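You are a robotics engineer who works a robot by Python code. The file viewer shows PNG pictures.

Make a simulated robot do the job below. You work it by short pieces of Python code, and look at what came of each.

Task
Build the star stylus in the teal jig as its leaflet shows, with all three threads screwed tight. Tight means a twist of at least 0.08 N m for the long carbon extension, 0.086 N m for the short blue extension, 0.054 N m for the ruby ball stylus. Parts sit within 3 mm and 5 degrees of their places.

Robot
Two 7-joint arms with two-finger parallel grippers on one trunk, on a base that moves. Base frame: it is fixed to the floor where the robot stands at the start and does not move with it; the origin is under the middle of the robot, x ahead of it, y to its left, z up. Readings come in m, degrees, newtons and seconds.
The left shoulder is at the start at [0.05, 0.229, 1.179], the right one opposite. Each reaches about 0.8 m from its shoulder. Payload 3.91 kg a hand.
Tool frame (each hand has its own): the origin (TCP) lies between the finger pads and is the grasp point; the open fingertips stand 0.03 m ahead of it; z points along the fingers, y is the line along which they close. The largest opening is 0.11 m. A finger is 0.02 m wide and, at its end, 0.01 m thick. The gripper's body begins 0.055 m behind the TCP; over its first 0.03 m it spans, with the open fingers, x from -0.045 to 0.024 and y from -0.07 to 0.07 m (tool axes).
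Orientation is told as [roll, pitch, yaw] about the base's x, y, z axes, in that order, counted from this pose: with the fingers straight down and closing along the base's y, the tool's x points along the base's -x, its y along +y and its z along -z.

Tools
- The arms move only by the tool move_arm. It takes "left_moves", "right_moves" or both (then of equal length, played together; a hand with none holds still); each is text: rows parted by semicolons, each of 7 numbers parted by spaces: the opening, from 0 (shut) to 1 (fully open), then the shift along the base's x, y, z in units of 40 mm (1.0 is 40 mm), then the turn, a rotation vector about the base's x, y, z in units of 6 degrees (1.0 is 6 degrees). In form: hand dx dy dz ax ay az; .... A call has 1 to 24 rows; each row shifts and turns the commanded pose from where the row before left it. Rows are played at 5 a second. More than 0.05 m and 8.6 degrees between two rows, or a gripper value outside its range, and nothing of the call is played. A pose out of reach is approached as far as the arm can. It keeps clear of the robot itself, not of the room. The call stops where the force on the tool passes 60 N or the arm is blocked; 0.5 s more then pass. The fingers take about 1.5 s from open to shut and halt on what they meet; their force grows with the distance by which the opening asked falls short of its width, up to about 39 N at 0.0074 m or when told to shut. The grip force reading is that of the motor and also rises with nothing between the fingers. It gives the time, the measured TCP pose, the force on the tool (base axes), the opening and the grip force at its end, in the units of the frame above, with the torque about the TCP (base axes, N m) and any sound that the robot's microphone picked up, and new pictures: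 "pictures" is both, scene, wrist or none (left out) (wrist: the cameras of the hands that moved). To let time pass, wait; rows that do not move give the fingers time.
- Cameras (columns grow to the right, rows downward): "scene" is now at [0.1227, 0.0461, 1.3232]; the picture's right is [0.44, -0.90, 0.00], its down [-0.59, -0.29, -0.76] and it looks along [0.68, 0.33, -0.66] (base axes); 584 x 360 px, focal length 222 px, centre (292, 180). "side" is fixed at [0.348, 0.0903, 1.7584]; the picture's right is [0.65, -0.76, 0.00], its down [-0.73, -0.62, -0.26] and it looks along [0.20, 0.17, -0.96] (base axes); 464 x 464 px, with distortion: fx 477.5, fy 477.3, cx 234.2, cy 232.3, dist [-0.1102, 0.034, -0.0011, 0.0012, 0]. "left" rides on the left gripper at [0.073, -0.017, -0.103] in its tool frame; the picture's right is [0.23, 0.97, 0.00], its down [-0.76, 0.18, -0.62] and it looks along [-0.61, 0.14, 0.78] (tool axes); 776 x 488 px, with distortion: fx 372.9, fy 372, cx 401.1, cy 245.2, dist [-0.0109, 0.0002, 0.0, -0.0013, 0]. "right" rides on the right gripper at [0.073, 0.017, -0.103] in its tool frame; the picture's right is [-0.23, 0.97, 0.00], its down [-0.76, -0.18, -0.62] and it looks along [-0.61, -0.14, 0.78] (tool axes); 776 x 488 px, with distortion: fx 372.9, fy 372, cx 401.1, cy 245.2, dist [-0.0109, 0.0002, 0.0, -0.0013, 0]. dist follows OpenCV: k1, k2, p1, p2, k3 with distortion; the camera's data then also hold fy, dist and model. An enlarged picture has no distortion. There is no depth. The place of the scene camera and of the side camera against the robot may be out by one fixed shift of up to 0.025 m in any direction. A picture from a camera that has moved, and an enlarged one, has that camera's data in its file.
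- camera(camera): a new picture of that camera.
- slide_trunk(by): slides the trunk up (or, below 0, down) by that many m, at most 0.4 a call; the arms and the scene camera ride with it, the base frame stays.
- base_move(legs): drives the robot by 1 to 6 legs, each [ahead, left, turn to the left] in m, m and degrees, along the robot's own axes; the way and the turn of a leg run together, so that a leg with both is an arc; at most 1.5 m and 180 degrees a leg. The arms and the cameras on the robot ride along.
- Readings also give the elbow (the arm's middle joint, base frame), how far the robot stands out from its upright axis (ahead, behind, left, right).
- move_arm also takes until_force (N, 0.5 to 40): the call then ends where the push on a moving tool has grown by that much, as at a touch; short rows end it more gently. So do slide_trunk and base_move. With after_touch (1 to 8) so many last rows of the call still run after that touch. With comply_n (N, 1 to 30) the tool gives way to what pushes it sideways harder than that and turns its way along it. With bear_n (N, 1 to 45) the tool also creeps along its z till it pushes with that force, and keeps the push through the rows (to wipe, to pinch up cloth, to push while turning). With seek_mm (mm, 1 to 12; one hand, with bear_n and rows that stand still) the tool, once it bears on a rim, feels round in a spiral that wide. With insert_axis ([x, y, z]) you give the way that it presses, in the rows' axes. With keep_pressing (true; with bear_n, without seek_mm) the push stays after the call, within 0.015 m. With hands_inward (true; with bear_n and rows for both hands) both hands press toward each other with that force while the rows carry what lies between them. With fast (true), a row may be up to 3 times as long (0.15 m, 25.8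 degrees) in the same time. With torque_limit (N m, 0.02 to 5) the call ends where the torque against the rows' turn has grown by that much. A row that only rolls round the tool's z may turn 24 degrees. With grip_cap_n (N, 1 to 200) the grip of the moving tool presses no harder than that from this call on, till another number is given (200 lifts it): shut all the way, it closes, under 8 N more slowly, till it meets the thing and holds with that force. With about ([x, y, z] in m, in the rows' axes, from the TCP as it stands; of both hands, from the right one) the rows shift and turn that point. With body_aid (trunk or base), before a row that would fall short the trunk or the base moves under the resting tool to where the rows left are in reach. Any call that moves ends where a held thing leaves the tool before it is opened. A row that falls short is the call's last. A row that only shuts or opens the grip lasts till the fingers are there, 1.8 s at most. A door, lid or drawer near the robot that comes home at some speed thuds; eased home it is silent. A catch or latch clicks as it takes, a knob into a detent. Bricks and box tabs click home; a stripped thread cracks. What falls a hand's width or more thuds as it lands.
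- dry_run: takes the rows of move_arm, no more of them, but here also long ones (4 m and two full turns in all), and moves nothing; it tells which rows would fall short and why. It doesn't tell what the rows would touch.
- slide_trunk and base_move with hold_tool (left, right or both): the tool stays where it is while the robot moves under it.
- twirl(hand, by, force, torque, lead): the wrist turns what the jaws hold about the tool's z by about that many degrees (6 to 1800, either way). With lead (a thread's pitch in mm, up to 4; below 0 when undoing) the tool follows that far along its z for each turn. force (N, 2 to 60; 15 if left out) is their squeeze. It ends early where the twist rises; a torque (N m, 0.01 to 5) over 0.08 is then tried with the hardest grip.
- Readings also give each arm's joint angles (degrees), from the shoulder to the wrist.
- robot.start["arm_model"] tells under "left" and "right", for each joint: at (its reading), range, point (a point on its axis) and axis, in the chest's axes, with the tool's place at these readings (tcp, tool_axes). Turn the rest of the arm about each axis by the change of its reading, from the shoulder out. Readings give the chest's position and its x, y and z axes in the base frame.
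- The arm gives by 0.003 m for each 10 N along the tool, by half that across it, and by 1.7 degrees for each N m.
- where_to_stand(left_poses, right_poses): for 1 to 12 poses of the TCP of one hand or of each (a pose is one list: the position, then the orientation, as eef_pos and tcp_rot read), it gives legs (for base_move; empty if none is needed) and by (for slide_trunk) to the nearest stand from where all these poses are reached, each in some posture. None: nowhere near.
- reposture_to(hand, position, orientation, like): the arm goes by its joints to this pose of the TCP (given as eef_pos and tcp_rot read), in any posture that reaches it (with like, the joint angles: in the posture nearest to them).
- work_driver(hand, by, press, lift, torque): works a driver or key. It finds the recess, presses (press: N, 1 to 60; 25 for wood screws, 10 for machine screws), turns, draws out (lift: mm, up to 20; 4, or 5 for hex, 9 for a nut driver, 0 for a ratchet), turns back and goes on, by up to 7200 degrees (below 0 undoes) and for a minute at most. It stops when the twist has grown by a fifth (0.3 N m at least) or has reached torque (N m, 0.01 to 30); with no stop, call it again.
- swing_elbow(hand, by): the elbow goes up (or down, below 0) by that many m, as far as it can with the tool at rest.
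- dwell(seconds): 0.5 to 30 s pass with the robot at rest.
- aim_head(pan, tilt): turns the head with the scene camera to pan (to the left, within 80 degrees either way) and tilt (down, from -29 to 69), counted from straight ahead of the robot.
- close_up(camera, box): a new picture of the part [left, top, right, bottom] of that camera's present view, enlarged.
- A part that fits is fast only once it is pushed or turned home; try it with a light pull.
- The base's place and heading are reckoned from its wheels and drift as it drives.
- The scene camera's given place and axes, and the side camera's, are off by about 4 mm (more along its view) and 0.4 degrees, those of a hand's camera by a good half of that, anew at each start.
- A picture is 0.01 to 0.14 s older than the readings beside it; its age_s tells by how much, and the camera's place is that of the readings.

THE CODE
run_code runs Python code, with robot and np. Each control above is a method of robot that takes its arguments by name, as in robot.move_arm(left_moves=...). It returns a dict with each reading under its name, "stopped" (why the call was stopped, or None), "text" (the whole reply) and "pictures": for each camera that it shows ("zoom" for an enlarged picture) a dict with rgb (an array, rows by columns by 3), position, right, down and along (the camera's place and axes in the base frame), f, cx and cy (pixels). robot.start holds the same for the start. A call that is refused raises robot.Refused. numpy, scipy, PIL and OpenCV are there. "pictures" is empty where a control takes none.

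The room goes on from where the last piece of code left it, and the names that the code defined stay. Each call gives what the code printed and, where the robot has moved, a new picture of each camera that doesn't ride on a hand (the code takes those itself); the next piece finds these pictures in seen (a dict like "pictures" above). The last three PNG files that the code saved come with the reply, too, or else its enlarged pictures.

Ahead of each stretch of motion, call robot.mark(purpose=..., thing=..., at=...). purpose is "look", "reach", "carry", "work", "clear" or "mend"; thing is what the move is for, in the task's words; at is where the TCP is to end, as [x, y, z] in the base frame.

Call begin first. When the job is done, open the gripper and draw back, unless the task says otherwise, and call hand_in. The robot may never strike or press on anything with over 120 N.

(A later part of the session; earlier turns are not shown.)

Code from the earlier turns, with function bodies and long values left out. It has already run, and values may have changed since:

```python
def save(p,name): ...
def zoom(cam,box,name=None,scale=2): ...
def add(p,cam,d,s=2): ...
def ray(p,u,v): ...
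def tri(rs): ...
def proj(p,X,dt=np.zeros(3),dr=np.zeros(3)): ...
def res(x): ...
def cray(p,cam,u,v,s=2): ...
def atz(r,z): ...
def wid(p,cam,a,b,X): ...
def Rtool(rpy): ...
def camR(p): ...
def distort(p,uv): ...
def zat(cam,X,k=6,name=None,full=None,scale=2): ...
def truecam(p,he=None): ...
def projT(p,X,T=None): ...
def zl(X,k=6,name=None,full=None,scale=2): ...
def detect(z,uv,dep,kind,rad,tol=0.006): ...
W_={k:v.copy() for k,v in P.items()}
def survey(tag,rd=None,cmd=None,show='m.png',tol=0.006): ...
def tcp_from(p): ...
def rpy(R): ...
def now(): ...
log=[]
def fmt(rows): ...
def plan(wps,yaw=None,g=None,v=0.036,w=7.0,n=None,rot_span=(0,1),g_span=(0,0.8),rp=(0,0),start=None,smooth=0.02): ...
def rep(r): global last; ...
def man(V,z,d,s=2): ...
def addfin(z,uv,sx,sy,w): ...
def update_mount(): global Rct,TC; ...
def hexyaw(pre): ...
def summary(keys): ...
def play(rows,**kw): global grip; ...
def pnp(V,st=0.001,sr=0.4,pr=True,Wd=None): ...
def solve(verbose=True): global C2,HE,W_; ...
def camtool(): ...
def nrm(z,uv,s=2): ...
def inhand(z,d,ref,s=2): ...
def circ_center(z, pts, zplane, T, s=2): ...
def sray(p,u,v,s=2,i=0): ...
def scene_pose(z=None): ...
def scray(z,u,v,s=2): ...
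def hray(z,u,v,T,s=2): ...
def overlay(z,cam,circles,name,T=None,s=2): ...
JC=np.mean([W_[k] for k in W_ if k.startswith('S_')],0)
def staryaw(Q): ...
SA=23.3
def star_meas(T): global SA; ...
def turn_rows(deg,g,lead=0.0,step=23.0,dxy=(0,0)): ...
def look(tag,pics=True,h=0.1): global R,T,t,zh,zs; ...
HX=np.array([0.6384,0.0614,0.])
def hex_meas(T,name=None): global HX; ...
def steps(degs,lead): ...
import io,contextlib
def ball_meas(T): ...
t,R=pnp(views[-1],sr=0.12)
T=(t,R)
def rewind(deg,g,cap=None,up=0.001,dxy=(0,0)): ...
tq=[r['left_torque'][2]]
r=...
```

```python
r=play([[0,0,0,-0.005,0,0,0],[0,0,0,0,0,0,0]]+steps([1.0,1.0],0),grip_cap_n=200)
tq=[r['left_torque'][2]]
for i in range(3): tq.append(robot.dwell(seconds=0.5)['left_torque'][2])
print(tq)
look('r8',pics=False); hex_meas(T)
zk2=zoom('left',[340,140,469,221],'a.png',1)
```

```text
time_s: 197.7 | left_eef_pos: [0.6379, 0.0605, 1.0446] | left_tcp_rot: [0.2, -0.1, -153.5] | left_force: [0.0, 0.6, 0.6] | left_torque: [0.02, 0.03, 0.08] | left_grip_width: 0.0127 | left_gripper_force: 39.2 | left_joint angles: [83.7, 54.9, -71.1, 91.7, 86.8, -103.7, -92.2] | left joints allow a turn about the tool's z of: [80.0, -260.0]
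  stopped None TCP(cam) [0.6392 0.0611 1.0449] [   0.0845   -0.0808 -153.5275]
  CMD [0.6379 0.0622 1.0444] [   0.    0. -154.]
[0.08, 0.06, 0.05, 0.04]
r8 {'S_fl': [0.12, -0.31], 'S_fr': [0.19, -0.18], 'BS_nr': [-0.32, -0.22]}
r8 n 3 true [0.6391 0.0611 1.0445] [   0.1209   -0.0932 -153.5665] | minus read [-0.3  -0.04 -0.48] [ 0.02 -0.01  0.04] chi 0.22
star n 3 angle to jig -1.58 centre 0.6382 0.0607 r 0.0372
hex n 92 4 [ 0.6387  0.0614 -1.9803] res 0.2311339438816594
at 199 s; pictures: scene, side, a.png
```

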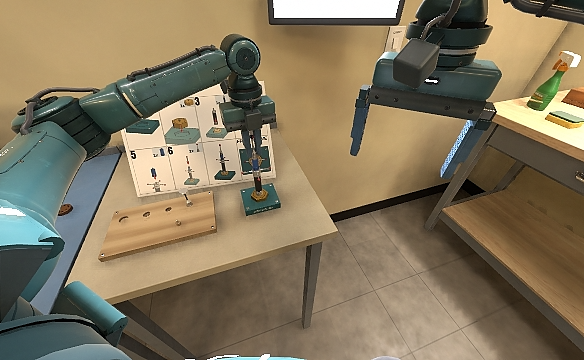

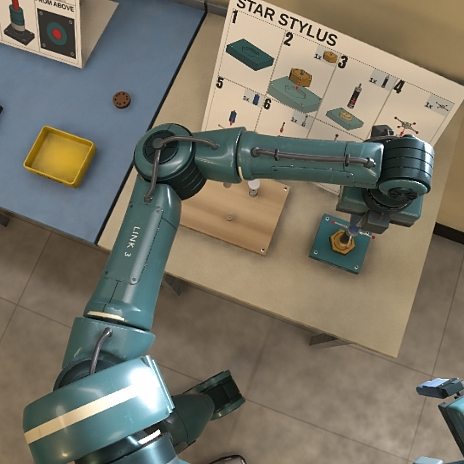

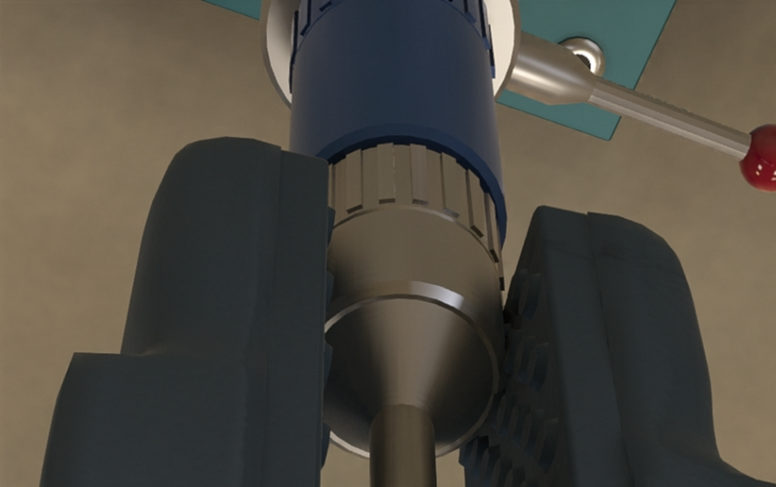

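```python
tq=[0.07]
for i in range(6):
    with contextlib.redirect_stdout(io.StringIO()):
        r=play(steps([2.5,2.5],0)); look('r9_%d'%i,pics=False); hex_meas(T)
    tq.append(r['left_torque'][2]); print('yaw %.2f'%rpy(R)[2],r['left_torque'],r['left_force'],'star %.2f hex %.2f'%(SA-19.39,HX[2]),r['stopped'],[l for l in r['text'].split('\n') if 'sound' in l or 'heard' in l])
    if (len(tq)>=3 and np.mean(tq[-3:])>=0.088) or SA-19.39<-2.5 or 'crack' in r['text'] or r['stopped']: break
zk3=zoom('left',[340,140,469,221],'a.png',1)
```

```text
yaw -158.24 [-0.03, 0.01, 0.18] [0.0, -0.3, -0.4] star -1.79 hex -2.00 None []
yaw -163.67 [-0.01, 0.0, 0.13] [-0.4, 0.3, 0.3] star -1.94 hex -1.96 None []
at 201 s; pictures: scene, side, a.png
```

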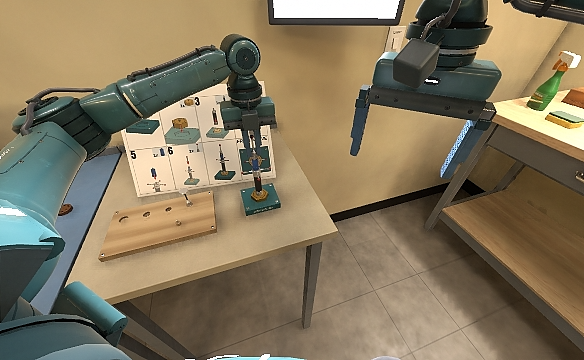

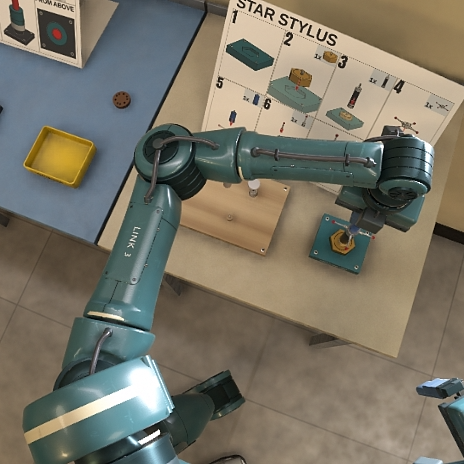

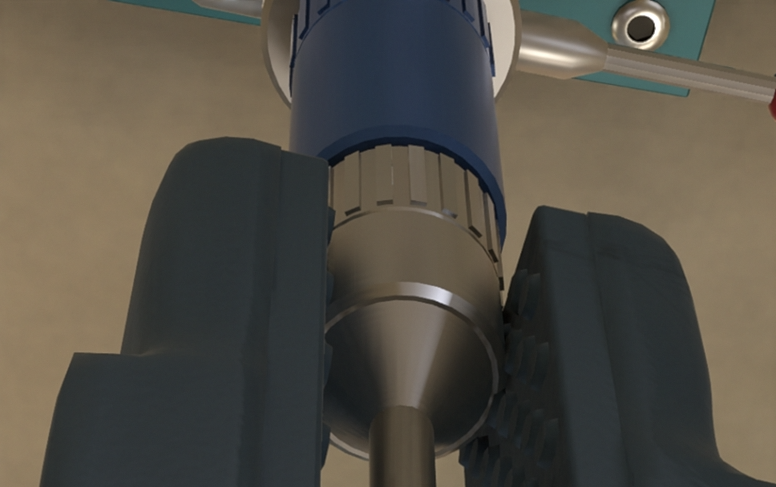

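```python
CMD=[t.copy(),R.copy()]
end=[0.53,0.2,1.16]
robot.mark(purpose="clear",thing="star stylus",at=end)
c=CMD[0]; grip=0.3
rows=[[0.3,0,0,0,0,0,0]]+plan([[c[0],c[1],1.15],end],g=0.8,g_span=(0,0.7),start=CMD,smooth=0.035)
d=robot.dry_run(left_moves=fmt(rows)); print(d['text']); assert d['text'].startswith('every row')
r=play(rows)
s_end=zoom('side',[312,180,392,260],'a.png'); c_end=zat('scene',JC+[0,0,0.1],3.5,'b.png'); zz=zat('scene',W_['r_hole'],3,'c.png')
print([l for rd,_ in log for l in rd['text'].split('\n') if any(w in l for w in ('sound','heard','crack','thud','click'))])
```

```text
every row is in reach
time_s: 204.4 | left_eef_pos: [0.5285, 0.199, 1.1598] | left_tcp_rot: [-0.1, -0.1, -163.8] | left_force: [0.5, 0.1, 0.4] | left_torque: [0.03, 0.01, 0.01] | left_grip_width: 0.0888 | left_gripper_force: 0.2 | left_joint angles: [126.7, 81.9, -96.2, 113.3, 107.8, -115.5, -103.1] | left joints allow a turn about the tool's z of: [60.0, -270.0]
  stopped None TCP(cam) [0.5287 0.1992 1.1583] [  -0.0973   -0.0097 -163.8435]
  CMD [0.53 0.2  1.16] [   0.0769   -0.0705 -163.6742]
[]
at 204 s; pictures: scene, side, a.png, b.png, c.png
```

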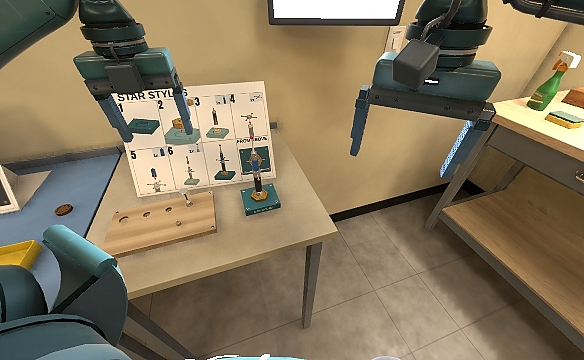

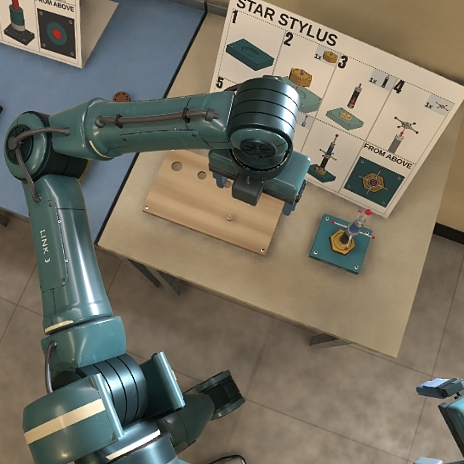

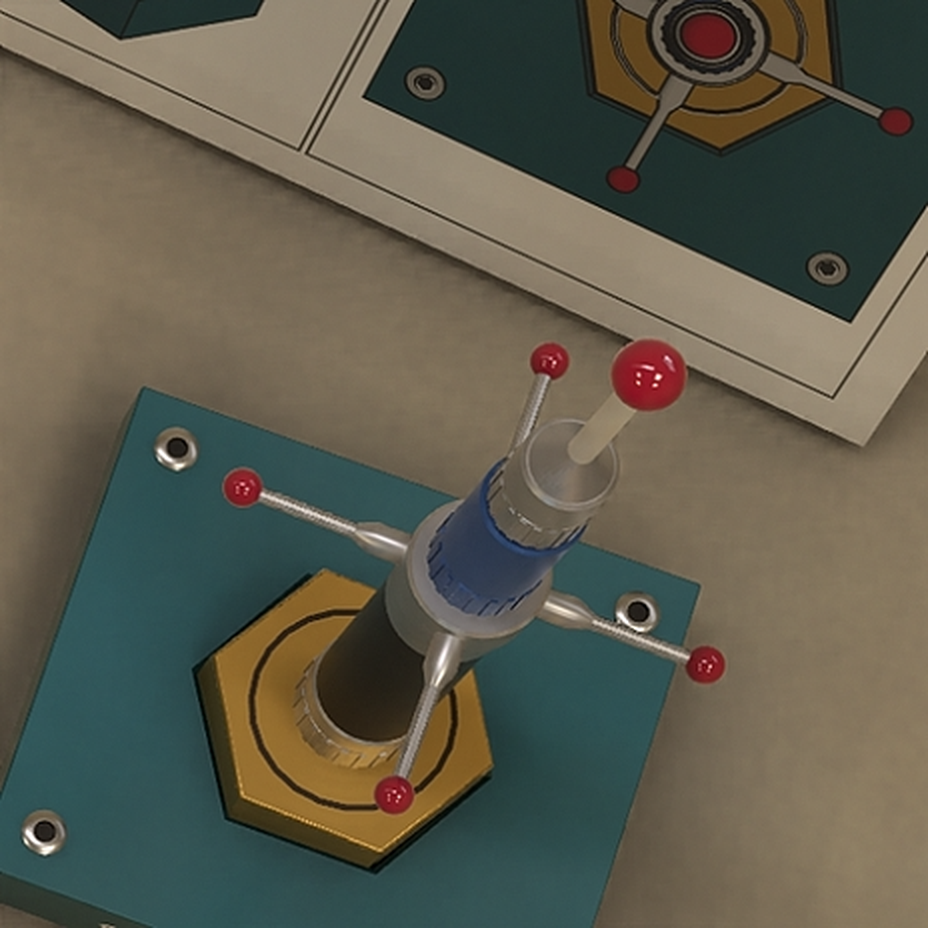

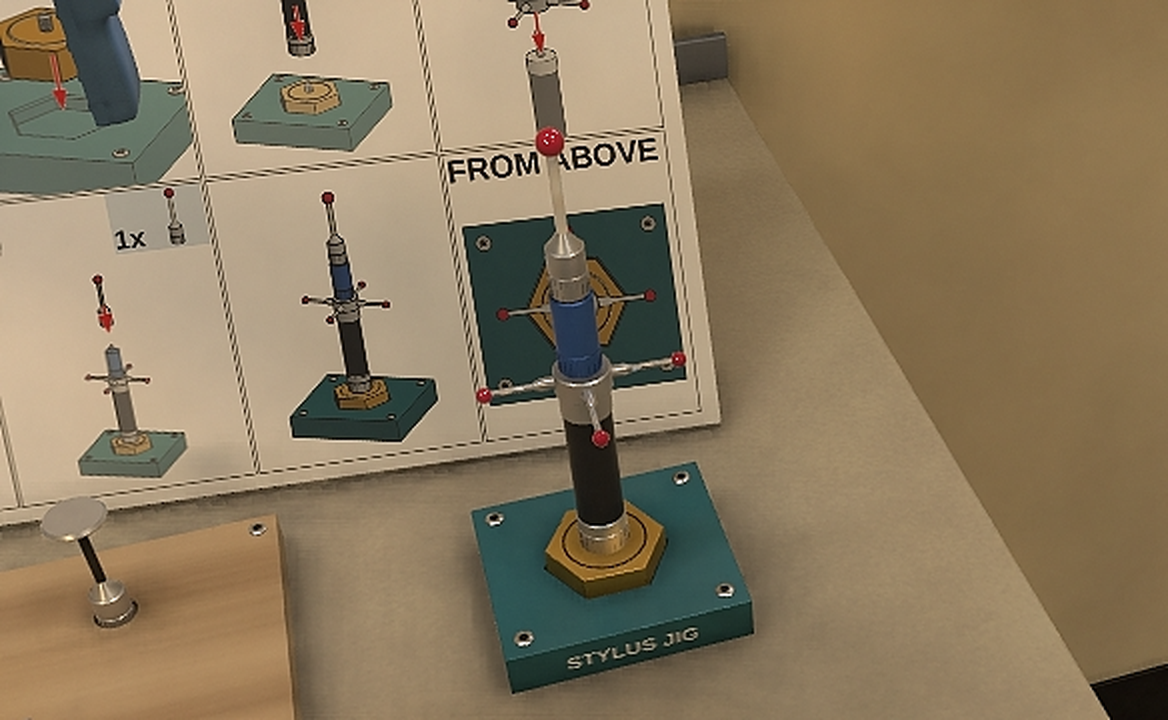

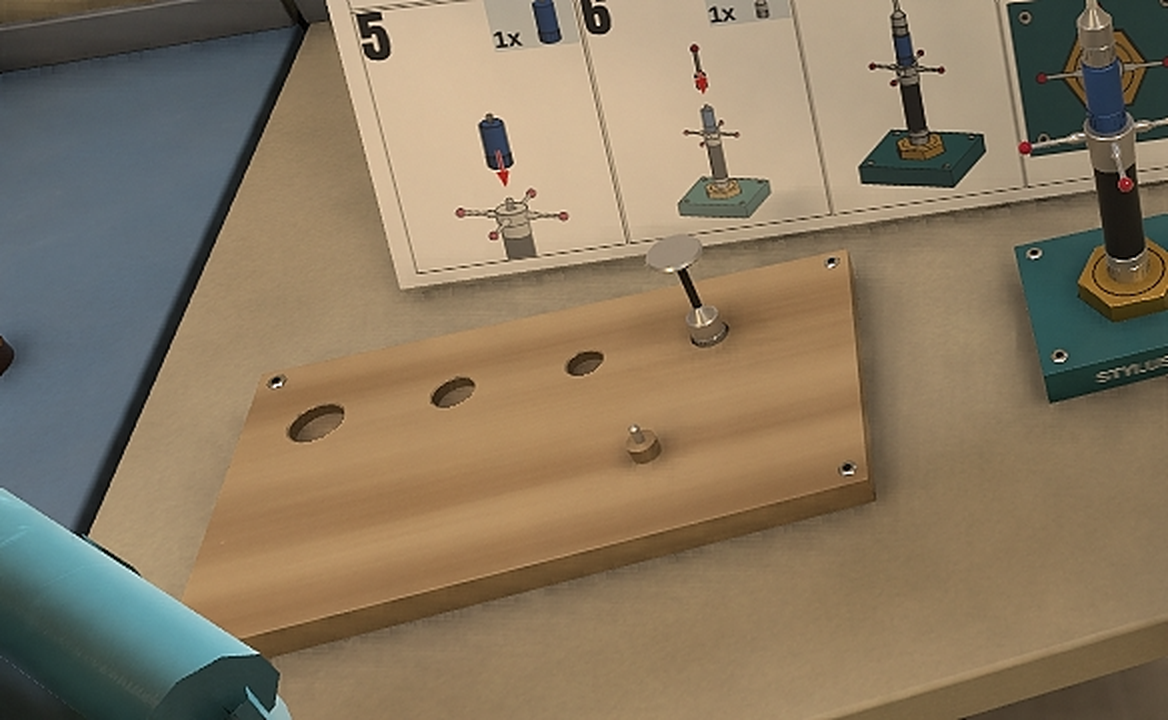

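```python
Q=[atz(sray(s_end,*uv),0.9634) for uv in [(549.5,360),(706,665),(394,795),(242.5,487.5)]]
c,a=staryaw(Q); print('star centre off',(c-JC)[:2]*1000,'angle',a-19.39)
print('ball off axis',(atz(sray(s_end,649,375),1.0635)-JC)[:2]*1000, tri([sray(s_end,649,375),scray(c_end,549.5,142)]))
```

```text
star centre off [-0.4174 -0.0949] angle -1.4594385945033075
ball off axis [-0.3674 -0.014 ] [0.6394 0.0604 1.0616]
at 204 s; pictures: none, as the robot has not moved
```

Request:
hand_in()

```text
Handed in.
```

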